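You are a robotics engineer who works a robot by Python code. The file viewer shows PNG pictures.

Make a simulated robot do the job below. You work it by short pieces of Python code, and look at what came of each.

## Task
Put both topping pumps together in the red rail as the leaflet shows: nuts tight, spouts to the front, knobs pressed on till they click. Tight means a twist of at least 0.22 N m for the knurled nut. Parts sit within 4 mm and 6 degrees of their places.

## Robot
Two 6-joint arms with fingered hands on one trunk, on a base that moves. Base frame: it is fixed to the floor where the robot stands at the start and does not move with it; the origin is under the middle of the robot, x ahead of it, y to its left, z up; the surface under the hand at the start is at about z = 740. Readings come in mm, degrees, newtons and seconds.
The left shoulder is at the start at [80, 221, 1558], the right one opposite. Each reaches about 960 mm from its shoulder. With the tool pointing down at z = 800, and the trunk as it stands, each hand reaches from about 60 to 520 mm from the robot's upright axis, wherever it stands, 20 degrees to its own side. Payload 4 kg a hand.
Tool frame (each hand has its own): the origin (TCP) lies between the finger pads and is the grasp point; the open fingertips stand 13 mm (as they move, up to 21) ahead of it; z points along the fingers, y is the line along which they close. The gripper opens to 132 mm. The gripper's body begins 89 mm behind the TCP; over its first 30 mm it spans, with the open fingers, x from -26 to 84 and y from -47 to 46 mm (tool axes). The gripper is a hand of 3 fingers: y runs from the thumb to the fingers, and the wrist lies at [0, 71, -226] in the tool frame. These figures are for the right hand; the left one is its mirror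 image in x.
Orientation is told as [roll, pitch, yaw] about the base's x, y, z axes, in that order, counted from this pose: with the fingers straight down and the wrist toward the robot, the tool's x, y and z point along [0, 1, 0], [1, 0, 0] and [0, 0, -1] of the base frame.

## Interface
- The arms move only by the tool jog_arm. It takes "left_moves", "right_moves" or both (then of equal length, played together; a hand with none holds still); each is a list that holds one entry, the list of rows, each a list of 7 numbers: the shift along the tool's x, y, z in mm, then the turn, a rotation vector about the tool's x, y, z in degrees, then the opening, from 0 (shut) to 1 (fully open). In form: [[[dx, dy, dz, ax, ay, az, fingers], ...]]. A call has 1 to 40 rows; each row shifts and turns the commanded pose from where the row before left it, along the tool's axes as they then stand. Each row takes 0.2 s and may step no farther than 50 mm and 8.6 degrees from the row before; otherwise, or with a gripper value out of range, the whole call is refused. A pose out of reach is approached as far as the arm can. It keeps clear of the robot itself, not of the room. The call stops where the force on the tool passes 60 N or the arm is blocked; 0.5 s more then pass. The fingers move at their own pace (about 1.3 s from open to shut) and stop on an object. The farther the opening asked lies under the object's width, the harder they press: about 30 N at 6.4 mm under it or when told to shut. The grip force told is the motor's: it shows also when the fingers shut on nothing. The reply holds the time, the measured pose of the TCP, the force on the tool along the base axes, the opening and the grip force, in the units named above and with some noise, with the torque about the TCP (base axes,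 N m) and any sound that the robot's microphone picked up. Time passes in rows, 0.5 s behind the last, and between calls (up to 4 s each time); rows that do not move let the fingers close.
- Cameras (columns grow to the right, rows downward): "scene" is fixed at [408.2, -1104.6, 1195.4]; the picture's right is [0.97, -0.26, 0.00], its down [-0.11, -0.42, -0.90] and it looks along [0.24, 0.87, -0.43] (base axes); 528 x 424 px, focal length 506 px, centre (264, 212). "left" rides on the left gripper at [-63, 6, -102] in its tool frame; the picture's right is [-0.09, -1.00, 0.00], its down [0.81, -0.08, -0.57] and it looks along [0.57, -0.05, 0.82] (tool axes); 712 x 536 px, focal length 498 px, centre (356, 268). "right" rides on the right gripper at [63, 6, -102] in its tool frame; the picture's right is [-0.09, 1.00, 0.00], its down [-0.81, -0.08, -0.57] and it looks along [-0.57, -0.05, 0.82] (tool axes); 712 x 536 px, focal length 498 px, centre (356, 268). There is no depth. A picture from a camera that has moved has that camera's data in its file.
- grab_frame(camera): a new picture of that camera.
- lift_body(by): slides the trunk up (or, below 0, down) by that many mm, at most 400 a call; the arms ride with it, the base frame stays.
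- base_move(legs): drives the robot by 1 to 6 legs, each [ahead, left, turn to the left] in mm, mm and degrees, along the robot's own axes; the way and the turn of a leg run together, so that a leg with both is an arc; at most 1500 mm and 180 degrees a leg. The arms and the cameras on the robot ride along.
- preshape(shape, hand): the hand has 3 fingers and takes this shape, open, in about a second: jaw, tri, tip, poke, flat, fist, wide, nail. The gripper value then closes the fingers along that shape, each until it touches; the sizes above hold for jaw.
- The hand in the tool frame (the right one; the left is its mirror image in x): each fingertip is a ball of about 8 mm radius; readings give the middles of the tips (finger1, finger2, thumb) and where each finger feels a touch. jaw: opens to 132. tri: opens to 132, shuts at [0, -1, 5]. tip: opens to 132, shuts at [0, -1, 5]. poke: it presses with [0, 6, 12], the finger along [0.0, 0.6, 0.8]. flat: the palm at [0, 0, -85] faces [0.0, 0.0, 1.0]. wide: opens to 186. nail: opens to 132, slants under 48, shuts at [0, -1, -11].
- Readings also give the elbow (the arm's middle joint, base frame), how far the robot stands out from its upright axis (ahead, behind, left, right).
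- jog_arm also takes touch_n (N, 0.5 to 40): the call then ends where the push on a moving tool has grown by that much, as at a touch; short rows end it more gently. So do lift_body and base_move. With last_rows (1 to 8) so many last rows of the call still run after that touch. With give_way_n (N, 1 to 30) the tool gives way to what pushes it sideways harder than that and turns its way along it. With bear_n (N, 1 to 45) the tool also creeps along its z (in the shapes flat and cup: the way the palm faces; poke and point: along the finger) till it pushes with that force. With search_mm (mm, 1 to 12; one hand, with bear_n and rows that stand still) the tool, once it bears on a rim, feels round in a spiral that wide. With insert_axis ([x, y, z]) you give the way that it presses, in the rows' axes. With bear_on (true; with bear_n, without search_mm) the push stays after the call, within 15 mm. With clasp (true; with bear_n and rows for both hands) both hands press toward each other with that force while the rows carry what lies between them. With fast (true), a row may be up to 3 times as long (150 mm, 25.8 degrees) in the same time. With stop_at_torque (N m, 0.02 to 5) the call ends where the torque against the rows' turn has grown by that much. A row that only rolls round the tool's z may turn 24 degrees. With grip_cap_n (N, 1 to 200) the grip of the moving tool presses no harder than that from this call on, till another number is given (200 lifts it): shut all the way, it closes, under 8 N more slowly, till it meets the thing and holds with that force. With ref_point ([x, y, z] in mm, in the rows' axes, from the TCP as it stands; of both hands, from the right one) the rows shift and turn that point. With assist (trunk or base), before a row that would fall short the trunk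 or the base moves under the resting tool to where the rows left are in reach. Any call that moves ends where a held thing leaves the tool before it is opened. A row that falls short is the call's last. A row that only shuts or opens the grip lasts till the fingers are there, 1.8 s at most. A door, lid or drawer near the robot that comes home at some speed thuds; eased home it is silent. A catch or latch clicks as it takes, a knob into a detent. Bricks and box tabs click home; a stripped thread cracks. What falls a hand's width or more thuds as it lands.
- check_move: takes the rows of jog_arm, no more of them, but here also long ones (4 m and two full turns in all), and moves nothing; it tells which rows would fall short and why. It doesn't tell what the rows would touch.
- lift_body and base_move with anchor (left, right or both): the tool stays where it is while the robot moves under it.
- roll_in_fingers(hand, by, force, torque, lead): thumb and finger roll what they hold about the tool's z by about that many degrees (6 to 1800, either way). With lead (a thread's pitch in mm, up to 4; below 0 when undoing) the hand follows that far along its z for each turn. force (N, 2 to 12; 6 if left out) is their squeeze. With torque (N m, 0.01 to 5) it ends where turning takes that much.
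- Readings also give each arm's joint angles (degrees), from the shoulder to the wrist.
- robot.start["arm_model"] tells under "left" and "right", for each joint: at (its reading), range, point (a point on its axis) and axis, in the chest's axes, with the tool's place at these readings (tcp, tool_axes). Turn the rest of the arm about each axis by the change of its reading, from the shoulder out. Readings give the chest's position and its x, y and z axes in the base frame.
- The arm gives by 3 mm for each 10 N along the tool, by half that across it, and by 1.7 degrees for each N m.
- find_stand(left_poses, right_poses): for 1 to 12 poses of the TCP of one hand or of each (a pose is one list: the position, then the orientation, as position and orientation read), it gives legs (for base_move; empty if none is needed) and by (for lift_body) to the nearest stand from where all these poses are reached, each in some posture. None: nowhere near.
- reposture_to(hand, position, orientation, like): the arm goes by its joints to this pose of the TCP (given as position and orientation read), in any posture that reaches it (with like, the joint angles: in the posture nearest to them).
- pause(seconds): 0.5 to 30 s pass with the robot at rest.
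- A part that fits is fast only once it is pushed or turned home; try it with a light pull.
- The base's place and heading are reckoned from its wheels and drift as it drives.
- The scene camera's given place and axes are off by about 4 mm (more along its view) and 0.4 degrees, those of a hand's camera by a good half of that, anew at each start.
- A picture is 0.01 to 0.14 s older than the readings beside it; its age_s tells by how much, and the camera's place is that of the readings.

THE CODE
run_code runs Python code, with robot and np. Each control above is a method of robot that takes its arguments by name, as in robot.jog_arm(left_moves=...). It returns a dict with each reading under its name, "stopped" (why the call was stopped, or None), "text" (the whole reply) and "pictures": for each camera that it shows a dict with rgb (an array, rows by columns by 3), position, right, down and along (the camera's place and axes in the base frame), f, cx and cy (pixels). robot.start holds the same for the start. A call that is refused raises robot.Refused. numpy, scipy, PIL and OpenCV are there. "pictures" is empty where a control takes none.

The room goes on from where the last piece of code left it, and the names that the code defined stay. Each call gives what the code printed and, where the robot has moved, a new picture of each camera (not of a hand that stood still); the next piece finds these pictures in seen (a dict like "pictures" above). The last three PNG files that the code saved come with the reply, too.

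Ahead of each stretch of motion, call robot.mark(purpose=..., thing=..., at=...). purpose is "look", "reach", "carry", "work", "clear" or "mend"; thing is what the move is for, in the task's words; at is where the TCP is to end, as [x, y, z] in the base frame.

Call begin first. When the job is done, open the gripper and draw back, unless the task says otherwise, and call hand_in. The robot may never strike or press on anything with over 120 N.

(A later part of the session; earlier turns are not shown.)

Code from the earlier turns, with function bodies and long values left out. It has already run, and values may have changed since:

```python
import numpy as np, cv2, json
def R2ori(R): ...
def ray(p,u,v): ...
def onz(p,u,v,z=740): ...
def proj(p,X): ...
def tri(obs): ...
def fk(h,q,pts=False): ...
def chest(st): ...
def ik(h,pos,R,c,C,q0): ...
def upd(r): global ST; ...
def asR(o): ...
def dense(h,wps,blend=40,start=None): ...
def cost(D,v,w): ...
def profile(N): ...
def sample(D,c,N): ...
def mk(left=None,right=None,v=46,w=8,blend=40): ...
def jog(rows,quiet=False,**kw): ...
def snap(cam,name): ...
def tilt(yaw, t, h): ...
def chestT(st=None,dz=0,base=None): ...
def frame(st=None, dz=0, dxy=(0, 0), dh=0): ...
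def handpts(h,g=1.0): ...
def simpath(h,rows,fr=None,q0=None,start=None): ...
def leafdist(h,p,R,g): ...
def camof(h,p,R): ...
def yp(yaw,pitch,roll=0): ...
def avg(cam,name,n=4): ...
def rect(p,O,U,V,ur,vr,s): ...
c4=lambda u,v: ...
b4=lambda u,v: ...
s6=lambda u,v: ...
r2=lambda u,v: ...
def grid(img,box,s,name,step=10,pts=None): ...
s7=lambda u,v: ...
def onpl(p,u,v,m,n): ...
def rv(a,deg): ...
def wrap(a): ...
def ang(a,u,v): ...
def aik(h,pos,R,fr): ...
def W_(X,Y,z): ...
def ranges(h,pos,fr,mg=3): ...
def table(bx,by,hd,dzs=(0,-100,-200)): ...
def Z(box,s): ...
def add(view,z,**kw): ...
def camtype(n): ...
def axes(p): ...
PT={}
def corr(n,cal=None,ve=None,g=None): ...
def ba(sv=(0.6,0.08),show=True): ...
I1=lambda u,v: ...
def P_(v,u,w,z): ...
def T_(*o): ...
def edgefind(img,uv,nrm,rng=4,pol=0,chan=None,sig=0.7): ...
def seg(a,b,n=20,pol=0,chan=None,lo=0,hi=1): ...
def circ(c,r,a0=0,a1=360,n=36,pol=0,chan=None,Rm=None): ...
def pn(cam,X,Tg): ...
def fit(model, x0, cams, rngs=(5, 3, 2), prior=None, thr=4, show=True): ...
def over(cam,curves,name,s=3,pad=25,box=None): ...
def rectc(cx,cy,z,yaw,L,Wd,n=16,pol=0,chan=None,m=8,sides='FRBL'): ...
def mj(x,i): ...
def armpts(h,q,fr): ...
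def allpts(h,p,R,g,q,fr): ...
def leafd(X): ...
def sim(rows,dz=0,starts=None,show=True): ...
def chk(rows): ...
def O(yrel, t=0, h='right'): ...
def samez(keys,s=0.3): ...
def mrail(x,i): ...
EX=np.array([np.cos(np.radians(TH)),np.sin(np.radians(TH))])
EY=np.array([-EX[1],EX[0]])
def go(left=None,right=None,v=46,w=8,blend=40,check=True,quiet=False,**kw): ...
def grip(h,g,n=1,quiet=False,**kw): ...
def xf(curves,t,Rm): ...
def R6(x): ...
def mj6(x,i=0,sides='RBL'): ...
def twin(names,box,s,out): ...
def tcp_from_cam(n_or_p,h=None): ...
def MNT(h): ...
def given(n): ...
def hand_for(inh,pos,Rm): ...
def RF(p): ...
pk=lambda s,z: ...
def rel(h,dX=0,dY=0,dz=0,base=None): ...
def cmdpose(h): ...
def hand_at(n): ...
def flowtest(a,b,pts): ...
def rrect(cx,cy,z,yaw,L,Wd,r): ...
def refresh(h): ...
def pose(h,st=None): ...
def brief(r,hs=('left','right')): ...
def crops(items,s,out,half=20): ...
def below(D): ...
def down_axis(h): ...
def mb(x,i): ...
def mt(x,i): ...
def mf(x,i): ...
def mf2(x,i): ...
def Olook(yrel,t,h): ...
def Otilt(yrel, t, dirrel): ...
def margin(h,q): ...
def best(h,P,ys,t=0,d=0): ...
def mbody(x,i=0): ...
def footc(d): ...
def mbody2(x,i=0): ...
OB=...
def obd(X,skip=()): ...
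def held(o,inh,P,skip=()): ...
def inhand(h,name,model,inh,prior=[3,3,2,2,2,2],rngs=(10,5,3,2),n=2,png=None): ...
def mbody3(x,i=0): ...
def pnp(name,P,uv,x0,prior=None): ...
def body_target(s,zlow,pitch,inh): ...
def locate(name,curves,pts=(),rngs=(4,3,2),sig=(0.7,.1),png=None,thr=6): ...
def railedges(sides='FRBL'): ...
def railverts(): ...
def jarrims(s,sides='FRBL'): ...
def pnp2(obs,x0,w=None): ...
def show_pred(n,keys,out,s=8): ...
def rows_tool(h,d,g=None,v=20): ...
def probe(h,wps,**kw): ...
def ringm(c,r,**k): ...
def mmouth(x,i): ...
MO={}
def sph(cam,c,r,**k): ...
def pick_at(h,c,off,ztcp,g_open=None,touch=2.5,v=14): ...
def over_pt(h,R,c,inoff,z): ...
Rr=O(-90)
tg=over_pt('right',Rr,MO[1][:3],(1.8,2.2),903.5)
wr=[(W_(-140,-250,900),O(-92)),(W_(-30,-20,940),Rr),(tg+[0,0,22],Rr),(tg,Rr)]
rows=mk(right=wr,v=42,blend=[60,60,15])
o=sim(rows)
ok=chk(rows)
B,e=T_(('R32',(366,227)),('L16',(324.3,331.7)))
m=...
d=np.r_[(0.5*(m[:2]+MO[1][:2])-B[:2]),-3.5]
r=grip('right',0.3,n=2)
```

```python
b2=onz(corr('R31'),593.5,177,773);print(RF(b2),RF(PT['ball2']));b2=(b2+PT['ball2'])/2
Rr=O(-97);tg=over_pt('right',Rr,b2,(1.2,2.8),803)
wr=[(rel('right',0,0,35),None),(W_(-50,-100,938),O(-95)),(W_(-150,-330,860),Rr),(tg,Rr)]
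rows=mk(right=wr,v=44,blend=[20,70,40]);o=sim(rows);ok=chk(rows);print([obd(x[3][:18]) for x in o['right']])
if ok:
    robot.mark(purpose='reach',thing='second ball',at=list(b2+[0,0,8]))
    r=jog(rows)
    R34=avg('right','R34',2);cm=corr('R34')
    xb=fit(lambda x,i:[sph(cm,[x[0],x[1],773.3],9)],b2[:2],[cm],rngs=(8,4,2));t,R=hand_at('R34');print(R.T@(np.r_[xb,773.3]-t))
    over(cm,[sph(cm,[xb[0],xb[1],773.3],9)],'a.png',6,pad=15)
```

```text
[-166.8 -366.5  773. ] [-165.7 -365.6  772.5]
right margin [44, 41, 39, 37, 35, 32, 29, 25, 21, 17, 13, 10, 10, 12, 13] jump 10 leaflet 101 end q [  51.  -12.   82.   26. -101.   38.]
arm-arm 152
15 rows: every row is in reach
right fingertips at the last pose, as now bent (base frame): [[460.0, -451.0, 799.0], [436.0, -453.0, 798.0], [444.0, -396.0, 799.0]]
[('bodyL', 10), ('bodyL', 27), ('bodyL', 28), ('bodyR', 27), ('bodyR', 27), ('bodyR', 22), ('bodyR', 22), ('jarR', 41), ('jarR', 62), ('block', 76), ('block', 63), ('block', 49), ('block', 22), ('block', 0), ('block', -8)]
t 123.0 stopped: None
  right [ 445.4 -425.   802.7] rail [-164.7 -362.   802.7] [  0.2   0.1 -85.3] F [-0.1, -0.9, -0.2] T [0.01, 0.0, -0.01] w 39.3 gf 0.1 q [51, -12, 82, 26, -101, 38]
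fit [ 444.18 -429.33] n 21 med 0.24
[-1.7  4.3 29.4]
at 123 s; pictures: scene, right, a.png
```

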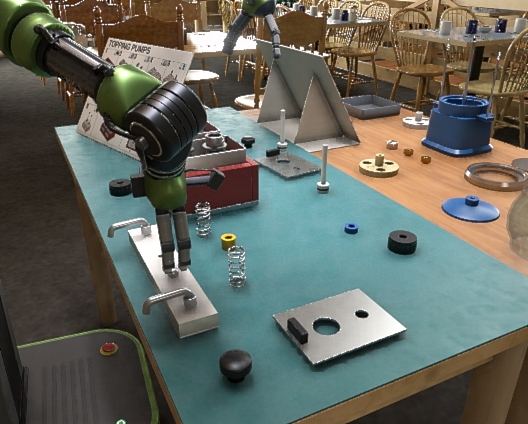

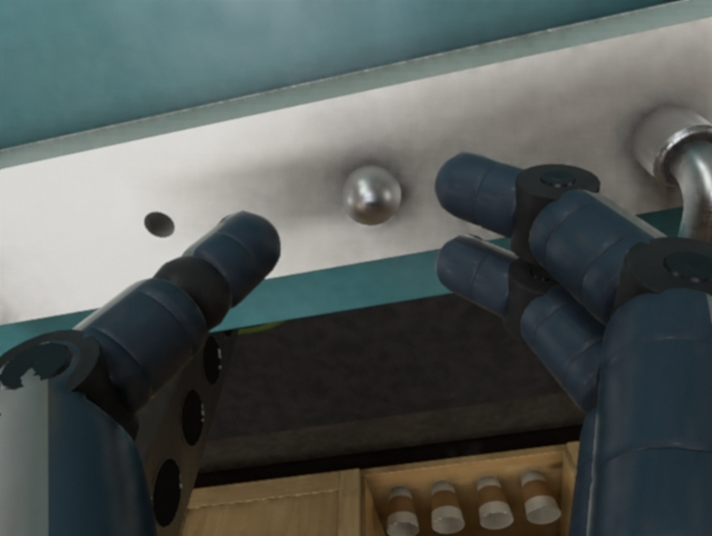

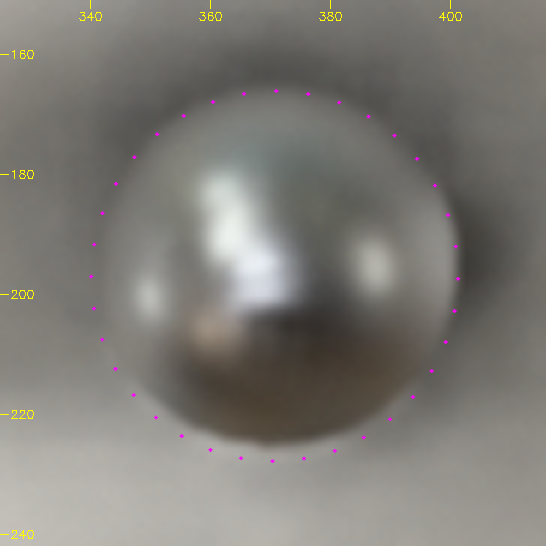

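```python
t,R=hand_at('R34');b=onz(cm,372,195.3,773.2);d=R.T@(b-t);print(d)
tg=over_pt('right',R,b,(0.4,2.4),780.6)
r=go(right=[(tg+[0,0,8],None),(tg,None)],v=8,blend=3,check=False,touch_n=3)
def close(h,cap,g=0.0,tries=4):
    r=grip(h,g,n=2,quiet=True,grip_cap_n=cap)
    for i in range(tries):
        if r[h+'_gripper_force']>0.7*cap: break
        r=grip(h,g,n=2,quiet=True)
    brief(r,[h]);print('  tips',r[h+'_fingertips']);return r
r=close('right',5)
robot.mark(purpose='carry',thing='second ball',at=list(MO[-1][:3]+[0,0,16]))
Rr=O(-97);tg=over_pt('right',Rr,MO[-1][:3],(1.5,1.5),904)
wr=[(rel('right',0,0,60),None),(W_(-90,-240,925),Rr),(tg+[0,0,28],Rr),(tg,Rr)]
rows=mk(right=wr,v=38,blend=[30,60,20]);o=sim(rows);ok=chk(rows);print([obd(x[3][:18]) for x in o['right']])
```

```text
[-1.1  4.7 29.5]
t 124.4 stopped: None
  right [ 445.2 -428.9  782.5] rail [-165.7 -365.8  782.5] [  0.1   0.1 -85.3] F [0.3, -0.8, -0.9] T [0.04, 0.0, -0.02] w 39.3 gf 0.0 q [51, -10, 76, 26, -98, 36]
t 127.4 stopped: None
  right [ 445.6 -429.   781.8] rail [-165.3 -365.9  781.8] [  0.1   0.1 -85.3] F [0.4, -0.3, 0.1] T [0.02, 0.01, -0.03] w 8.4 gf 3.8 q [51, -10, 76, 26, -98, 36]
  > right_touch: [[6.0, 4.8, 5.3], [-6.2, 8.0, 6.0], [-0.8, -8.7, 6.6]]
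  tips [[12.6, 10.1, 4.5], [-12.1, 13.2, 4.8], [0.2, -15.4, 4.1]]
right margin [14, 10, 8, 9, 10, 13, 16, 20, 24, 28, 31, 34, 37, 38] jump 8 leaflet 236 end q [-17.  -6.  94.  39. -76. 103.]
arm-arm 244
14 rows: every row is in reach
right fingertips at the last pose, as now bent (base frame): [[582.0, -108.0, 899.0], [558.0, -113.0, 898.0], [568.0, -85.0, 899.0]]
[('block', -8), ('block', 14), ('block', 42), ('block', 60), ('block', 79), ('block', 97), ('jarR', 104), ('jarR', 83), ('jarR', 63), ('bodyR', 39), ('bodyR', 21), ('bodyR', 21), ('bodyR', 5), ('bodyR', -6)]
at 127 s; pictures: scene, right
```

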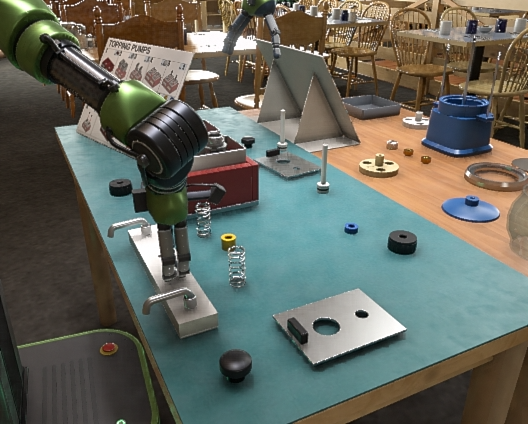

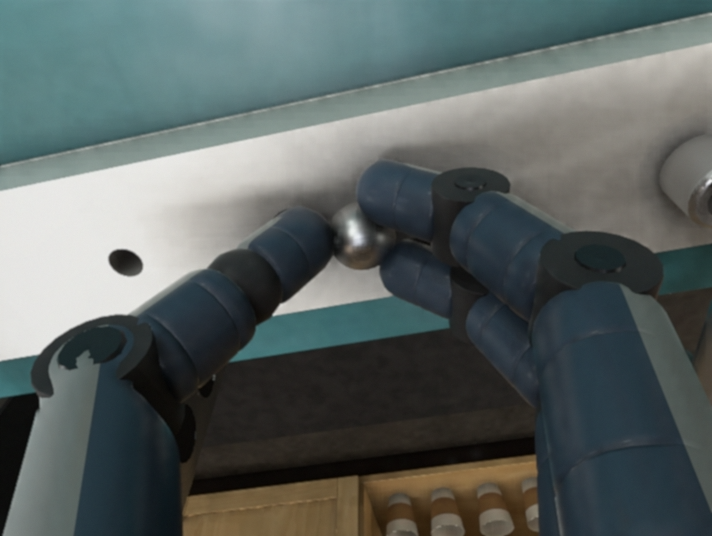

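```python
tg=over_pt('right',Rr,MO[-1][:3],(-0.8,0.8),903)
wr=[(rel('right',0,0,60),None),(W_(-90,-240,925),Rr),(tg+[0,0,28],Rr),(tg,Rr)]
r=go(right=wr,v=34,blend=[30,60,20])
R35=avg('right','R35',2);L18=avg('left','L18',2)
grid(L18['rgb'],(400,320,520,420),8,'a.png',20,proj(corr('L18'),np.array([MO[-1][:3]+[0,0,k] for k in(0,5,10,15)])))
```

```text
t 130.9 stopped: None
  right [ 572.4 -100.3  901.3] rail [ 24.  -68.7 901.3] [ -0.1   0.1 -85.7] F [-0.2, -0.3, -0.1] T [-0.02, -0.05, 0.04] w 8.4 gf 4.5 q [-17, -5, 93, 39, -76, 103]
  > right_touch: [[6.0, 5.6, 5.9], [-6.6, 7.5, 6.3], [-0.7, -7.2, 6.2]]
at 131 s; pictures: scene, right, a.png
```

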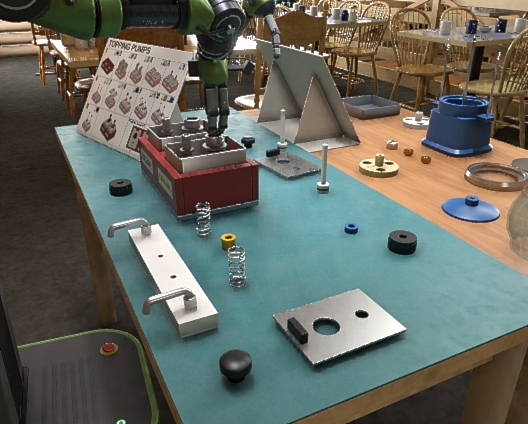

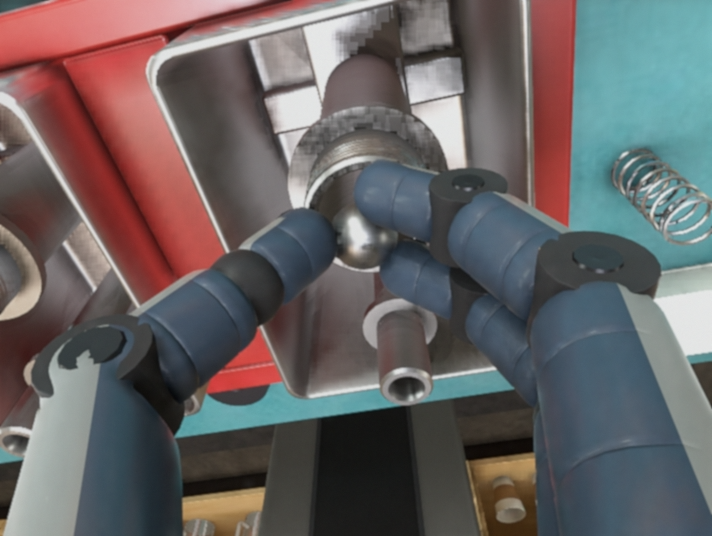

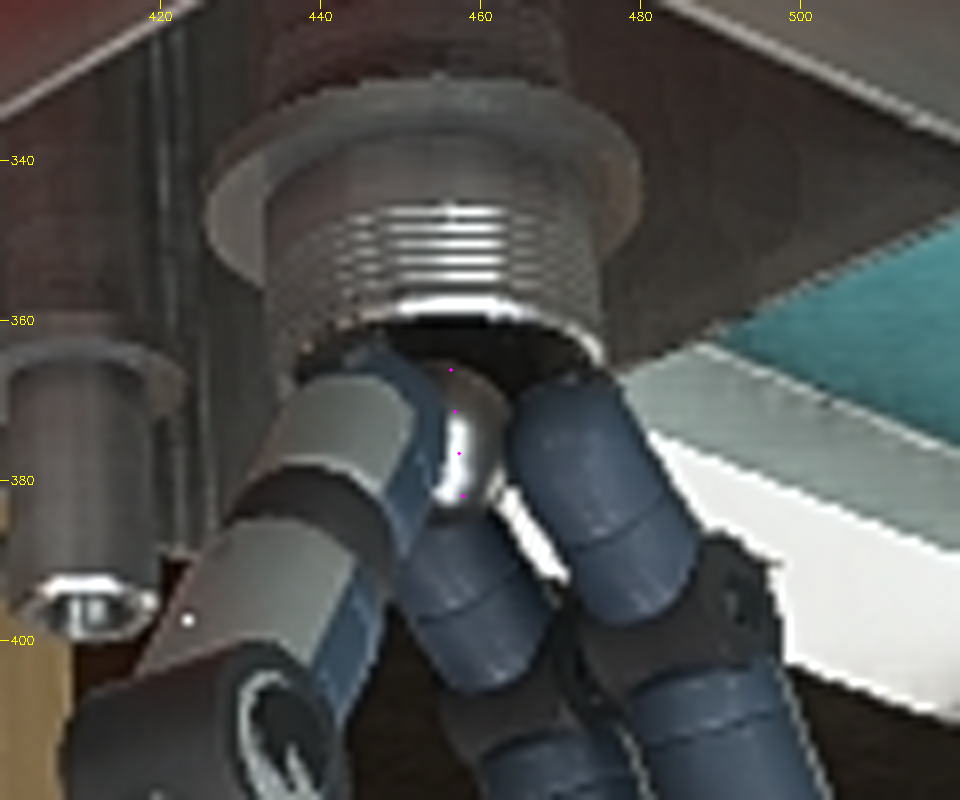

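```python
robot.mark(purpose='clear',thing='second ball',at=list(rel('right',0,0,25)))
r=grip('right',0.33,n=2)
R36=avg('right','R36',2)
def handpts(h,g=1.0):
    sx=1 if h=='right' else -1;yt=8+66*g;P=[]
    F=np.array([[yt,5,9],[np.interp(yt,[20,74],[yt+14,yt+2]),-17,10.5],[np.interp(yt,[20,74],[46,66]),-48,12],[33,-89,13]])
    T=np.array([[yt,4,9],[np.interp(yt,[20,74],[yt+11,yt+2]),-14,10.5],[np.interp(yt,[20,74],[58,72]),-36,12],[35,-89,13]])
    for t in np.linspace(0,3,6):
        f=[np.interp(t,range(4),F[:,k]) for k in range(3)];a=[np.interp(t,range(4),T[:,k]) for k in range(3)]
        P+=[(12,*f),(-12,*f),(0,-a[0],a[1],a[2])]
    P+=[(0,20,-112,28),(0,-20,-112,28),(sx*63,6,-108,22),(sx*35,6,-112,24),(0,20,-160,45),(0,45,-195,45),(0,71,-226,55)]
    return np.array(P,float)
cm=corr('R35');print('spr2 in R35',RF(onz(cm,680,215,800)),RF(onz(cm,640,175,742)))
OB['block']=(-195,-137,-482,-180,766);OB['spoutL']=(-232,-156,-221,-202,800);OB['spoutR']=(-232,-156,-459,-440,800)
s2=W_(-60.7,-213.3,800)
wr=[(rel('right',0,0,28),None),(W_(-30,-190,915),O(-130)),(s2+[0,0,45],O(-142),0.36)]
rows=mk(right=wr,v=40,blend=[15,50]);o=sim(rows);ok=chk(rows);print([obd(x[3][:25],('bodyR',)) for x in o['right']])
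print(obd(allpts('right',s2+[0,0,-6],O(-142),0.36,None,None),('spr2',)),probe('right',wr+[(s2+[0,0,-8],None)]))
```

```text
t 132.5 stopped: None
  right [ 572.6 -100.3  901. ] rail [ 24.2 -68.8 901. ] [ -0.    0.1 -85.7] F [0.2, 0.2, -0.4] T [-0.01, 0.0, -0.01] w 43.4 gf 0.0 q [-17, -5, 93, 39, -76, 103]
  > heard: thud
  tips [[12.4, 28.9, 4.7], [-12.0, 29.2, 5.2], [0.6, -31.5, 3.9]]
spr2 in R35 [ -54.9 -206.7  800. ] [ -63.5 -215.6  742. ]
right margin [37, 37, 40, 42, 40, 40, 44, 43, 43] jump 6 leaflet 214 end q [  8. -22.  97.  39. -53. 111.]
arm-arm 242
9 rows: every row is in reach
right fingertips at the last pose, as now bent (base frame): [[508.0, -289.0, 842.0], [490.0, -273.0, 842.0], [538.0, -235.0, 843.0]]
[('jarR', 39), ('jarR', 48), ('jarR', 46), ('jarR', 43), ('jarR', 41), ('jarR', 44), ('rail', 44), ('rail', 39), ('spr2', 30)]
('rail', 22) every row is in reach
at 133 s; pictures: scene, right
```

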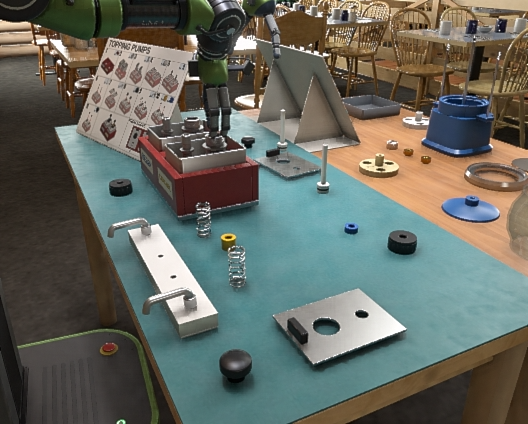

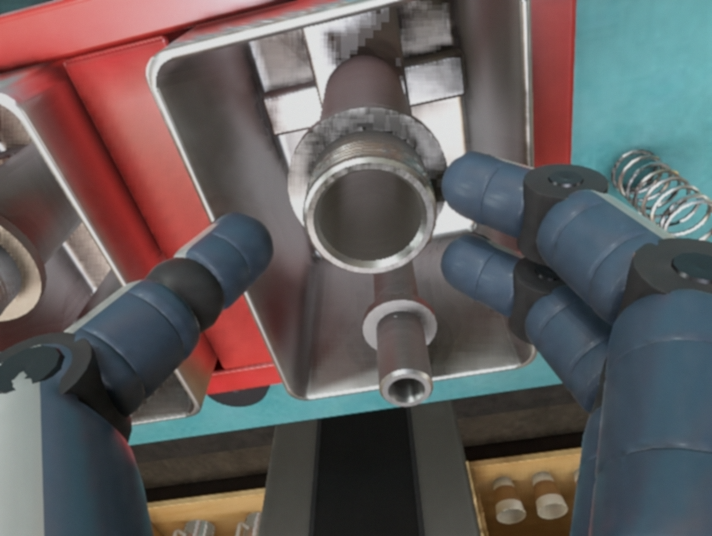

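```python
wr=[(rel('right',0,0,28),None),(W_(-30,-190,915),O(-122)),(s2+[0,0,40],O(-133),0.36)]
robot.mark(purpose='reach',thing='spring',at=list(s2+[0,0,-4]))
r=go(right=wr,v=40,blend=[15,50])
R37=avg('right','R37',3);cm=corr('R37')
cur=[circ(s2,12.5),circ(s2-[0,0,60],12.5)]
over(cm,cur,'a.png',5,pad=30)
```

```text
t 134.6 stopped: None
  right [ 518.1 -260.6  842.3] rail [ -61.  -215.2  842.3] [   0.1    0.1 -121.5] F [-0.2, 0.7, -0.1] T [-0.03, -0.01, 0.01] w 47.1 gf 0.1 q [9, -21, 96, 41, -60, 101]
at 135 s; pictures: scene, right, a.png
```

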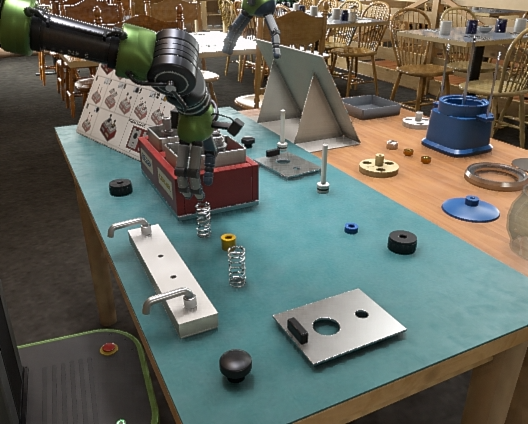

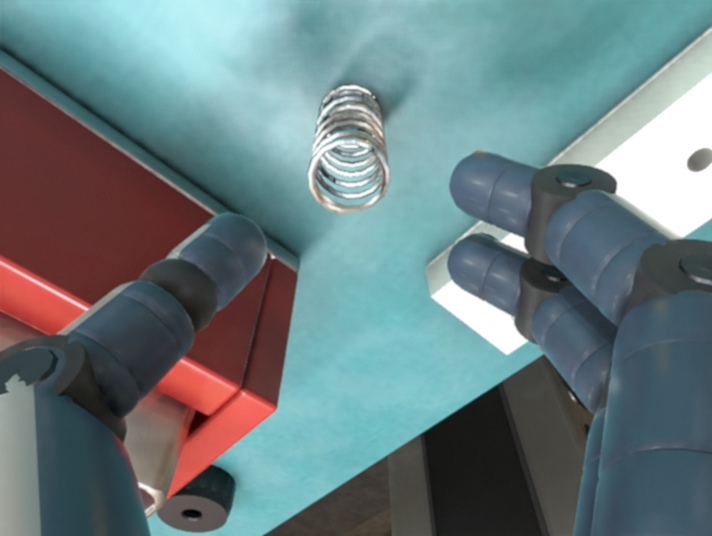

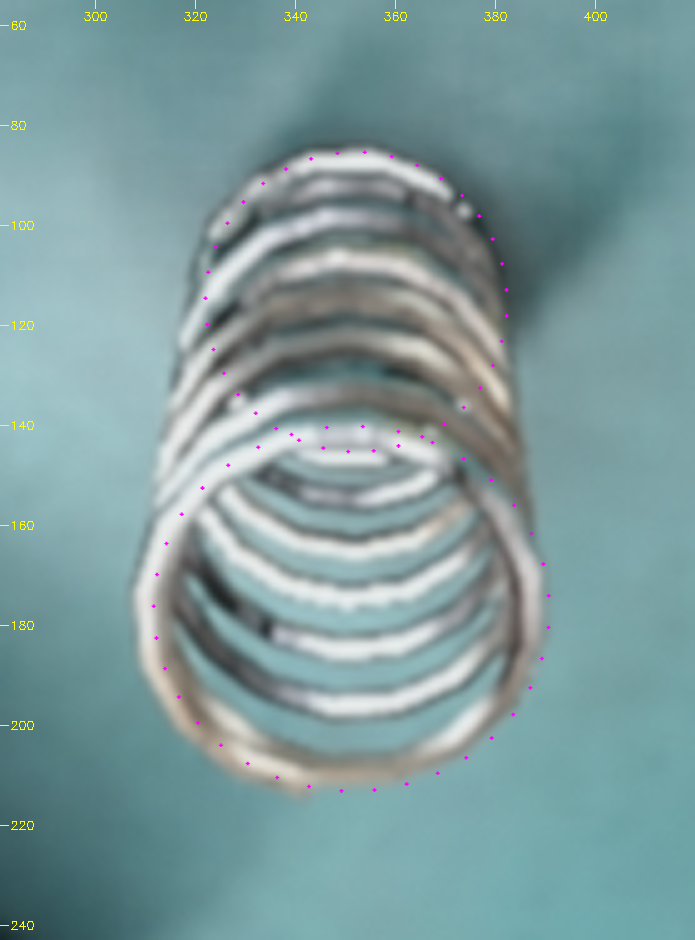

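```python
s2=onz(cm,349,176.5,800);t,R=hand_at('R37');print(RF(s2),R.T@(s2-t))
tg=over_pt('right',R,s2,(0.5,2.4),793.5)
r=go(right=[(tg+[0,0,20],None),(tg,None)],v=16,blend=5)
R38=avg('right','R38',2);t,R=hand_at('R38');print('spring in hand',R.T@(s2-t))
over(corr('R38'),[circ(s2,13),circ(s2-[0,0,60],13)],'a.png',4,pad=30)
```

```text
[ -59.7 -213.3  800. ] [-0.4 -2.1 42.3]
t 136.0 stopped: None
  right [ 520.9 -256.9  792.5] rail [ -57.4 -212.1  792.5] [   0.2   -0.  -121.5] F [-0.1, -0.5, -0.1] T [-0.03, 0.0, 0.0] w 47.1 gf 0.1 q [8, -18, 85, 44, -53, 96]
spring in hand [-0.8  2.4 -7.5]
at 136 s; pictures: scene, right, a.png
```

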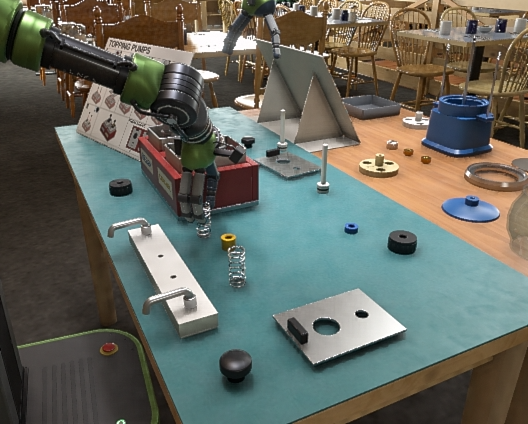

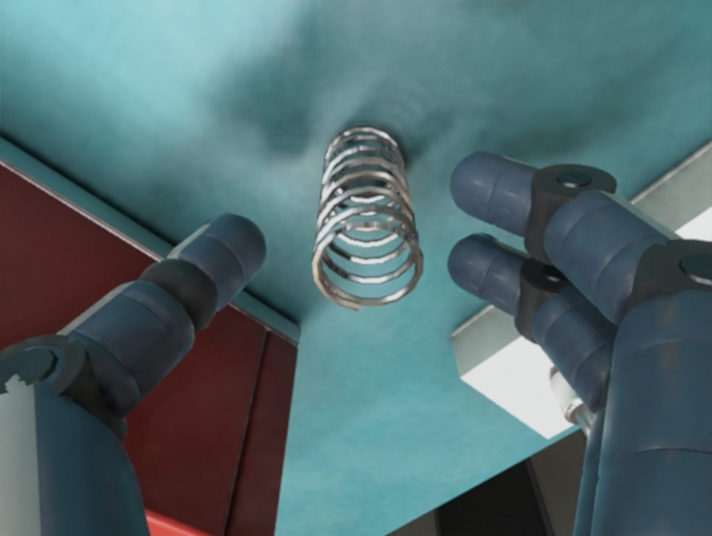

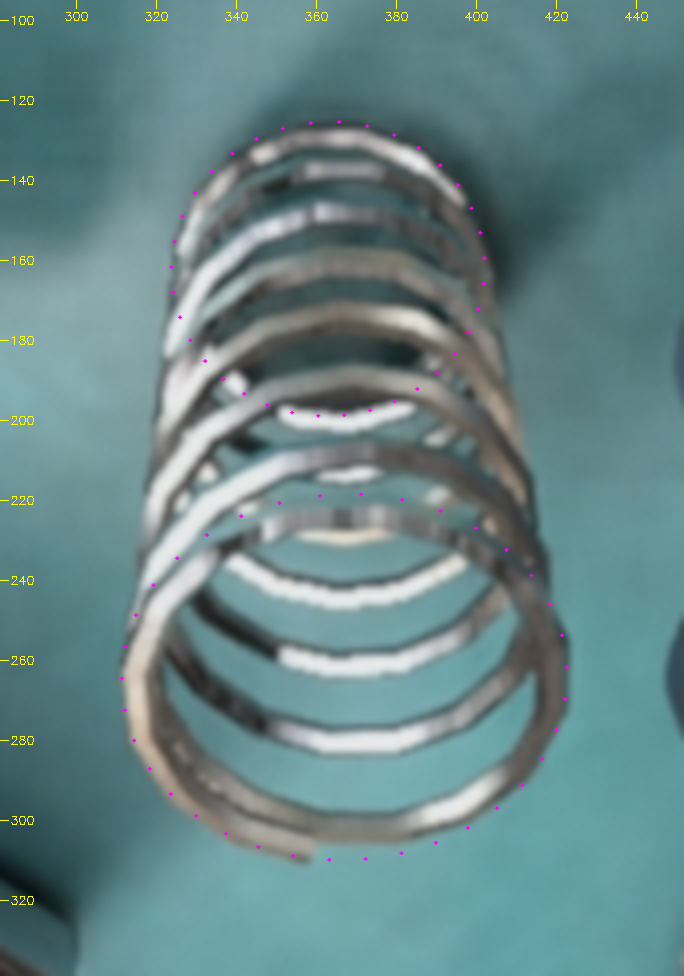

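```python
r=close('right',5)
R39=avg('right','R39',2)
robot.mark(purpose='carry',thing='spring',at=list(MO[1][:3]+[0,0,17]))
t,R=pose('right');zb=t[2]-738;print('bottom below TCP',zb)
Rr=O(-120);tg=over_pt('right',Rr,MO[1][:3],(0,2.4),885.7+zb+7)
wr=[(rel('right',0,0,150),None),(W_(0,-30,985),Rr),(tg+[0,0,20],Rr),(tg,Rr)]
rows=mk(right=wr,v=38,blend=[50,60,15]);o=sim(rows);ok=chk(rows)
SPR=np.array([[13*np.cos(a),2+13*np.sin(a),zb] for a in np.arange(0,6.2,.8)]);held(o['right'],(np.zeros(3),np.eye(3)),SPR,('spr2','table'))
```

```text
t 137.9 stopped: None
  right [ 520.8 -255.2  793.1] rail [ -57.2 -210.4  793.1] [   0.2    0.1 -121.5] F [-0.1, 0.4, -0.8] T [-0.02, 0.0, 0.02] w 21.1 gf 3.6 q [8, -18, 85, 44, -53, 96]
  > right_touch: [[7.9, 10.9, 4.9], [-7.1, 11.6, 5.3], [-2.2, -13.4, 3.6]]
  tips [[12.3, 15.6, 4.9], [-11.8, 17.0, 4.6], [0.7, -20.1, 3.9]]
bottom below TCP 55.08974238980716
right margin [47, 45, 43, 36, 31, 30, 30, 31, 33, 30, 25, 21, 20, 21] jump 8 leaflet 94 end q [-41.  -0.  95.  18. -59. 151.]
arm-arm 129
14 rows: every row is in reach
right fingertips at the last pose, as now bent (base frame): [[551.0, 19.0, 942.0], [528.0, 26.0, 942.0], [551.0, 57.0, 943.0]]
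[('yel', 43), ('yel', 48), ('rail', 54), ('rail', 57), ('jarR', 58), ('jarR', 41), ('bodyR', 19), ('bodyR', 20), ('bodyR', 26), ('bodyR', 31), ('bodyL', 30), ('bodyL', 19), ('bodyL', 7), ('bodyL', 0)]
at 138 s; pictures: scene, right
```

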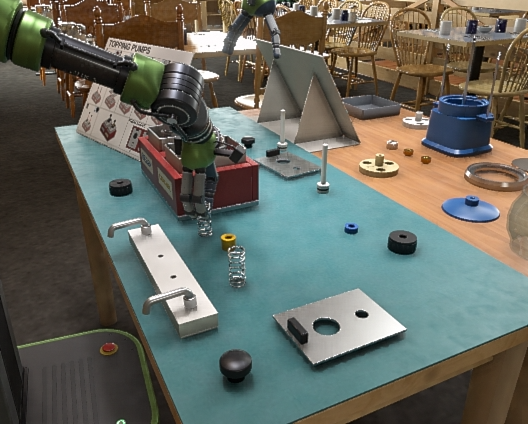

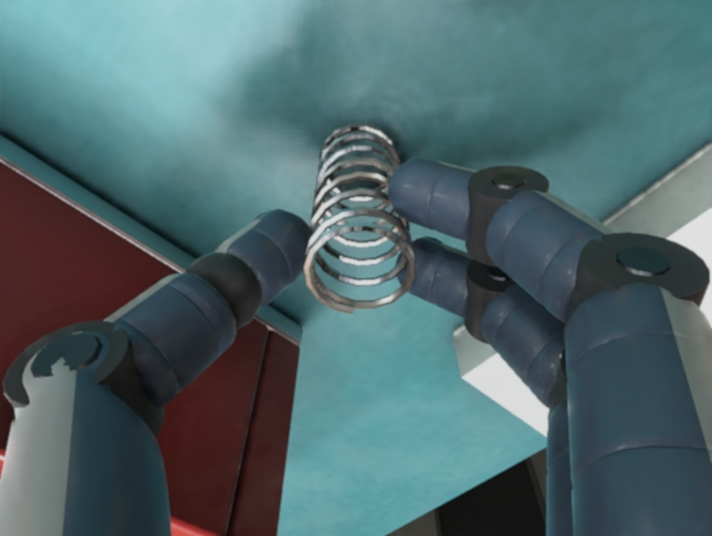

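```python
tg=over_pt('right',Rr,MO[1][:3]+np.r_[-.6*EX+.6*EY,0],(-1.2,0.6),885.7+zb+6)
wr=[(rel('right',0,0,155),None),(W_(0,-30,988),Rr),(tg+[0,0,20],Rr),(tg,Rr)]
r=go(right=wr,v=36,blend=[50,60,15])
R40=avg('right','R40',3);L19=avg('left','L19',3)
ax=np.array([MO[1][:3]+[0,0,k] for k in range(0,75,10)])
grid(L19['rgb'],(270,280,390,420),7,'a.png',20,np.r_[proj(corr('L19'),ax),proj(corr('L19'),circ(MO[1][:3],17.6)[0])])
grid(R40['rgb'],(280,60,440,330),4,'b.png',20,proj(corr('R40'),circ(MO[1][:3],17.6)[0]))
```

```text
t 141.3 stopped: None
  right [542.8  33.8 946.3] rail [ 21.4  68.5 946.3] [   0.1   -0.3 -108.7] F [0.0, 0.1, 0.1] T [0.03, 0.02, -0.01] w 19.8 gf 5.2 q [-41, -1, 96, 17, -59, 151]
  > right_touch: [[8.6, 11.1, 4.9], [-6.1, 13.4, 4.7], [-0.6, -12.1, 4.0]]
at 141 s; pictures: scene, right, a.png, b.png
```

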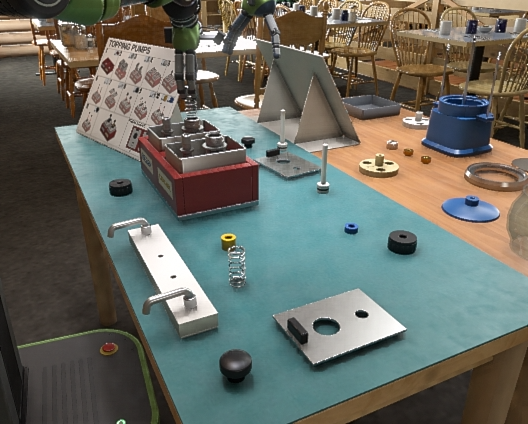

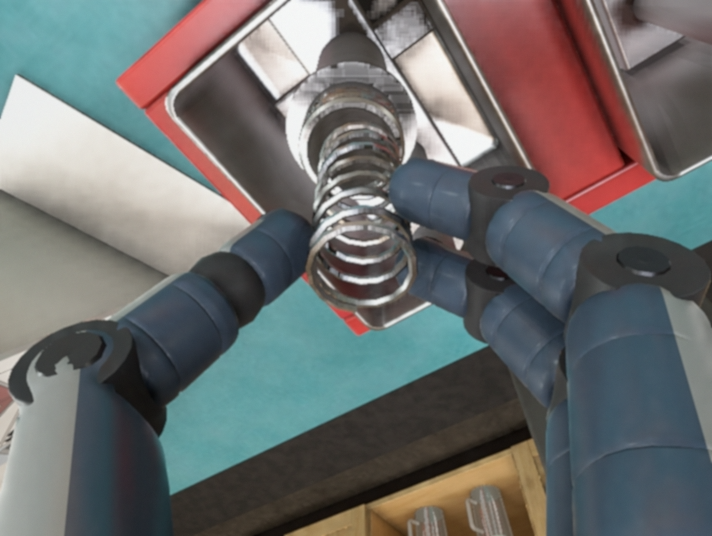

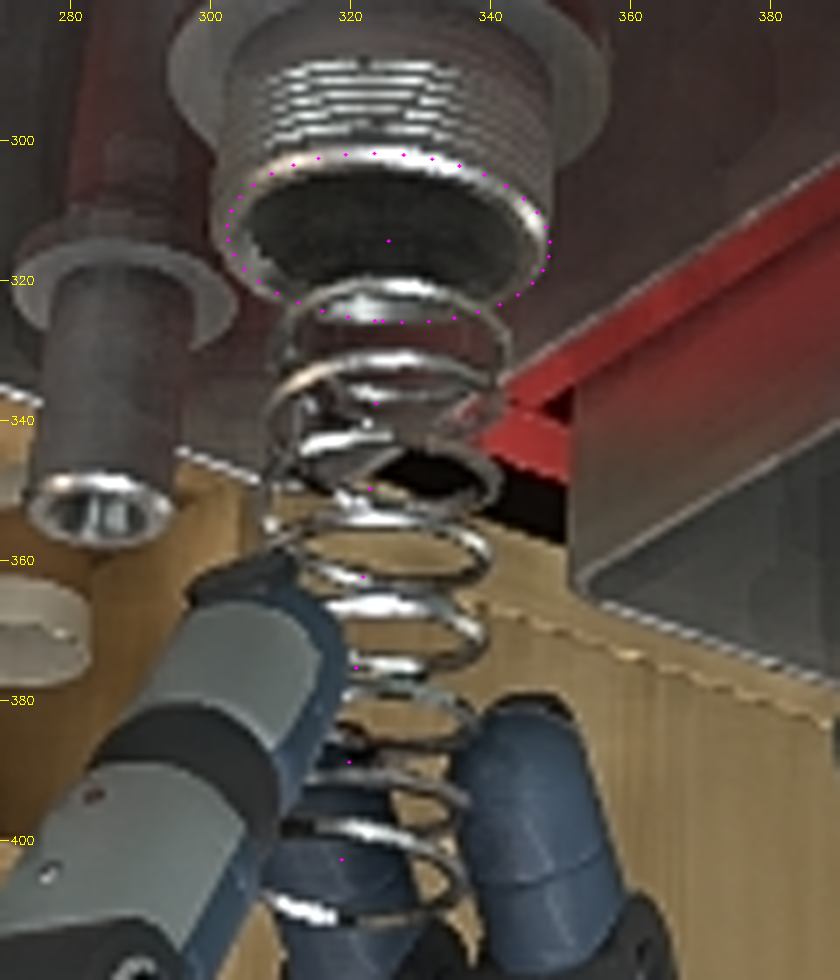

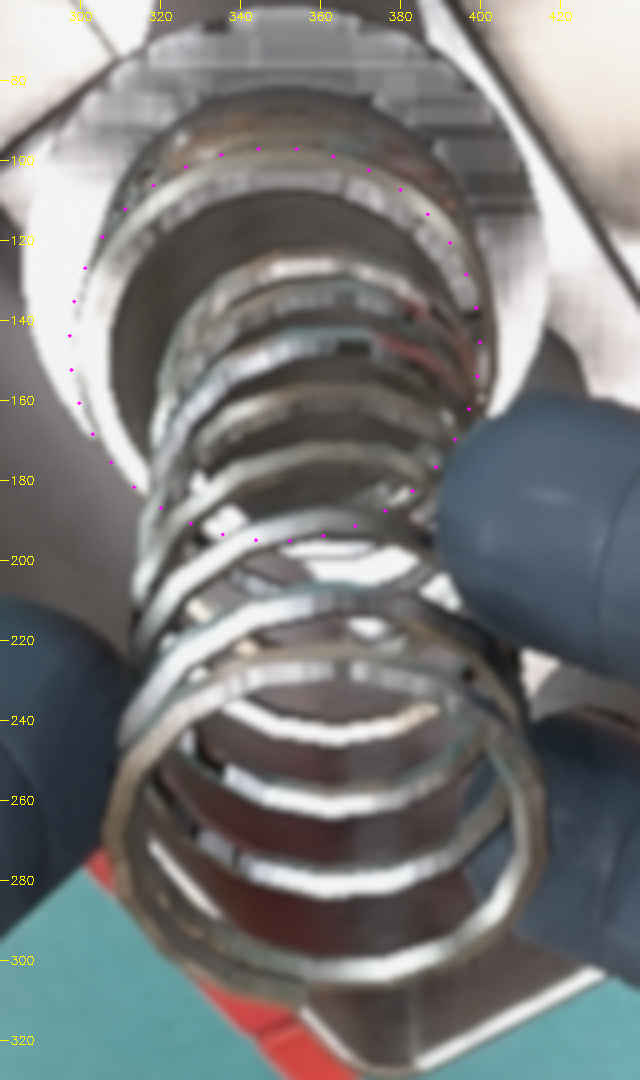

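```python
mc=proj(corr('R40'),MO[1][:3])+[2.7,.3]
M,e=T_(('R40',tuple(mc)),('L19',(324.9,314.3)));print(RF(M),e)
B,e=T_(('R40',(359.5,161.8)),('L19',(326.4,328.5)));print(RF(B),e)
d=M-B;print(RF(M)-RF(B))
```

```text
[ 22.6  69.1 884.8] [array([-0.1,  0.7]), array([ 0.3, -0.1])]
[ 21.5  66.6 896. ] [array([ 0.1, -0.5]), array([-0.2,  0.1])]
[  1.1   2.5 -11.2]
at 141 s; pictures: none, as the robot has not moved
```

```python
p,R=pose('right');a=p+np.r_[d[:2],0]
r=go(right=[(a+[0,0,-4],None),(np.r_[a[:2],902],None)],v=5,blend=0,touch_n=2.5)
R41=avg('right','R41',2);L20=avg('left','L20',2)
grid(L20['rgb'],(270,270,390,400),6,'a.png',20)
```

```text
t 144.0 stopped: None
  right [545.5  37.3 901. ] rail [ 24.8  71.4 901. ] [   0.    -0.3 -108.7] F [0.6, 0.0, 0.5] T [-0.03, 0.01, 0.03] w 20.0 gf 4.7 q [-41, 1, 87, 19, -51, 148]
  > right_touch: [[9.4, 11.7, 4.7], [-7.1, 11.7, 4.8], [-1.6, -11.2, 3.8]]
at 144 s; pictures: scene, right, a.png
```

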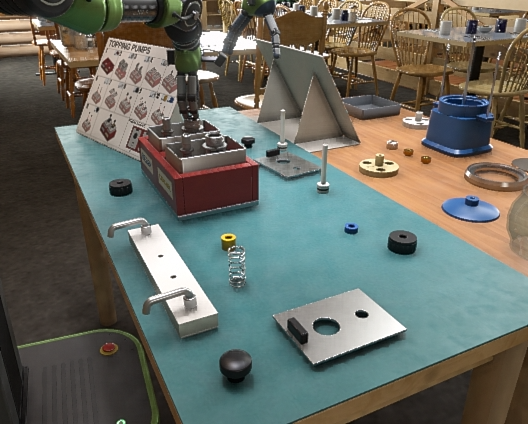

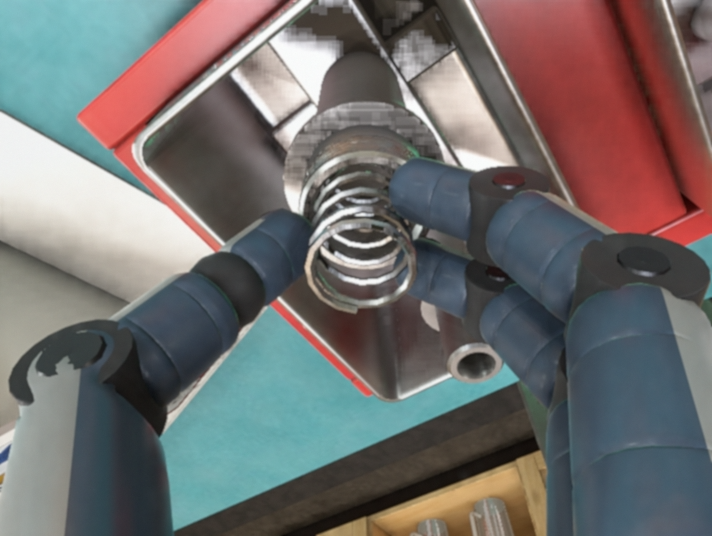

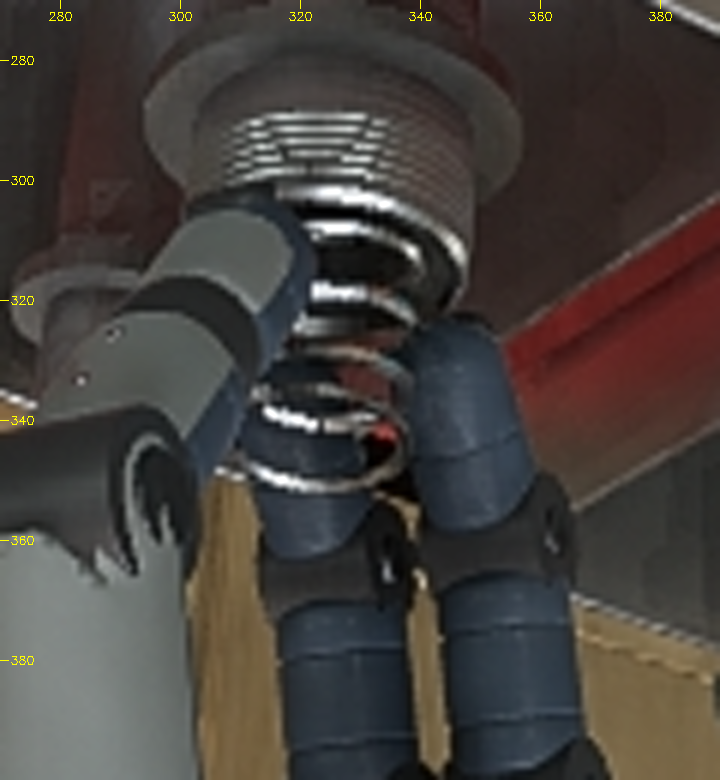

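```python
robot.mark(purpose='clear',thing='spring',at=list(rel('right',0,0,25)))
r=grip('right',0.36,n=2)
R42=avg('right','R42',2);L21=avg('left','L21',2);OB.pop('spr2')
grid(R42['rgb'],(270,100,470,300),4,'a.png',20)
```

```text
t 145.5 stopped: None
  right [545.7  37.5 901. ] rail [ 25.   71.6 901. ] [   0.    -0.3 -108.7] F [0.4, -0.2, 0.2] T [0.0, -0.03, -0.01] w 47.1 gf 0.1 q [-41, 1, 87, 19, -51, 148]
  tips [[11.3, 32.1, 4.8], [-12.4, 31.6, 5.2], [0.3, -32.7, 3.9]]
at 146 s; pictures: scene, right, a.png
```

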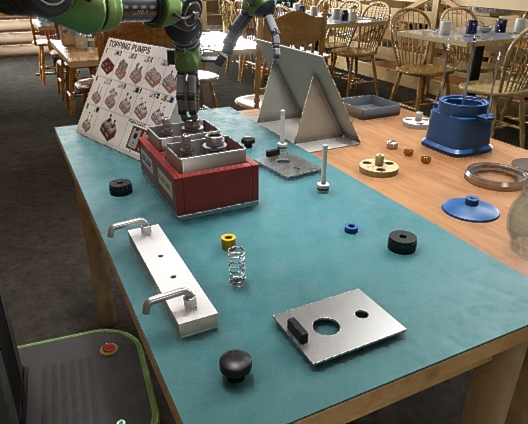

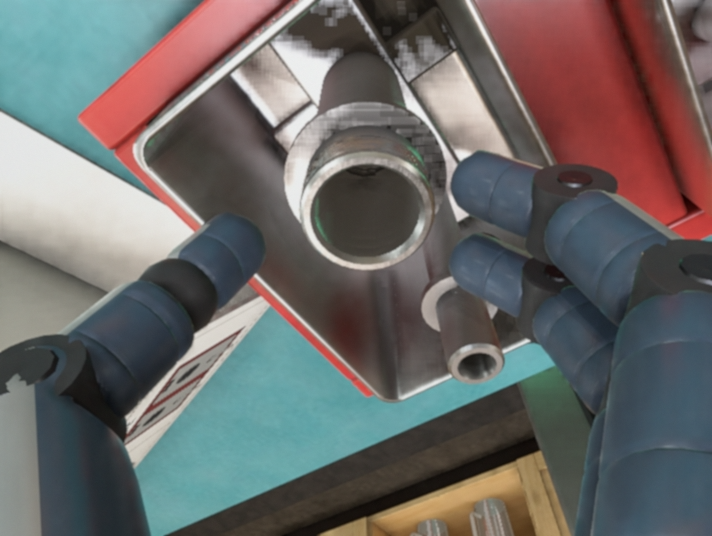

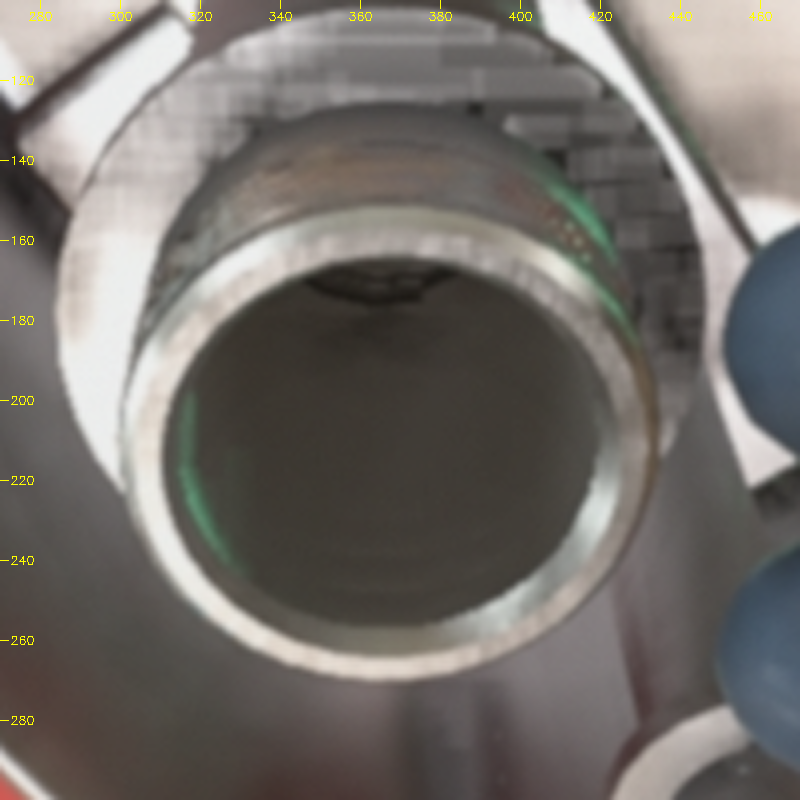

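```python
s1=PT['spr1'].copy();s1[2]=800
wr=[(rel('right',0,0,35),None),(W_(-10,-150,938),O(-118)),(s1+[0,0,75],O(-115)),(s1+[0,0,32],O(-115))]
rows=mk(right=wr,v=44,blend=[20,70,40]);o=sim(rows);ok=chk(rows);print([obd(x[3][:25]) for x in o['right']])
if ok:
    robot.mark(purpose='reach',thing='second spring',at=list(s1+[0,0,-6]))
    r=jog(rows)
    R43=avg('right','R43',3);cm=corr('R43');over(cm,[circ(s1,13),circ(s1-[0,0,58],13)],'a.png',5,pad=30);print(proj(cm,s1))
```

```text
right margin [23, 25, 31, 37, 41, 39, 39, 36, 31, 27, 23, 19, 17, 20, 22] jump 8 leaflet 82 end q [ 42.  -4.  80.  37. -92.  63.]
arm-arm 143
15 rows: every row is in reach
right fingertips at the last pose, as now bent (base frame): [[550.0, -465.0, 827.0], [527.0, -459.0, 827.0], [553.0, -399.0, 828.0]]
[('bodyL', 9), ('bodyL', 26), ('bodyL', 28), ('bodyR', 26), ('bodyR', 26), ('bodyR', 27), ('bodyR', 34), ('jarR', 61), ('jarR', 84), ('jarR', 108), ('spr1', 87), ('spr1', 71), ('spr1', 55), ('spr1', 32), ('spr1', 21)]
t 149.0 stopped: None
  right [ 546.6 -432.1  831.6] rail [ -66.9 -388.9  831.6] [  -0.1    0.2 -103.6] F [-0.7, -0.2, -0.1] T [0.03, 0.01, -0.01] w 47.3 gf 0.1 q [42, -4, 80, 37, -92, 64]
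[360.9 191.8]
at 149 s; pictures: scene, right, a.png
```

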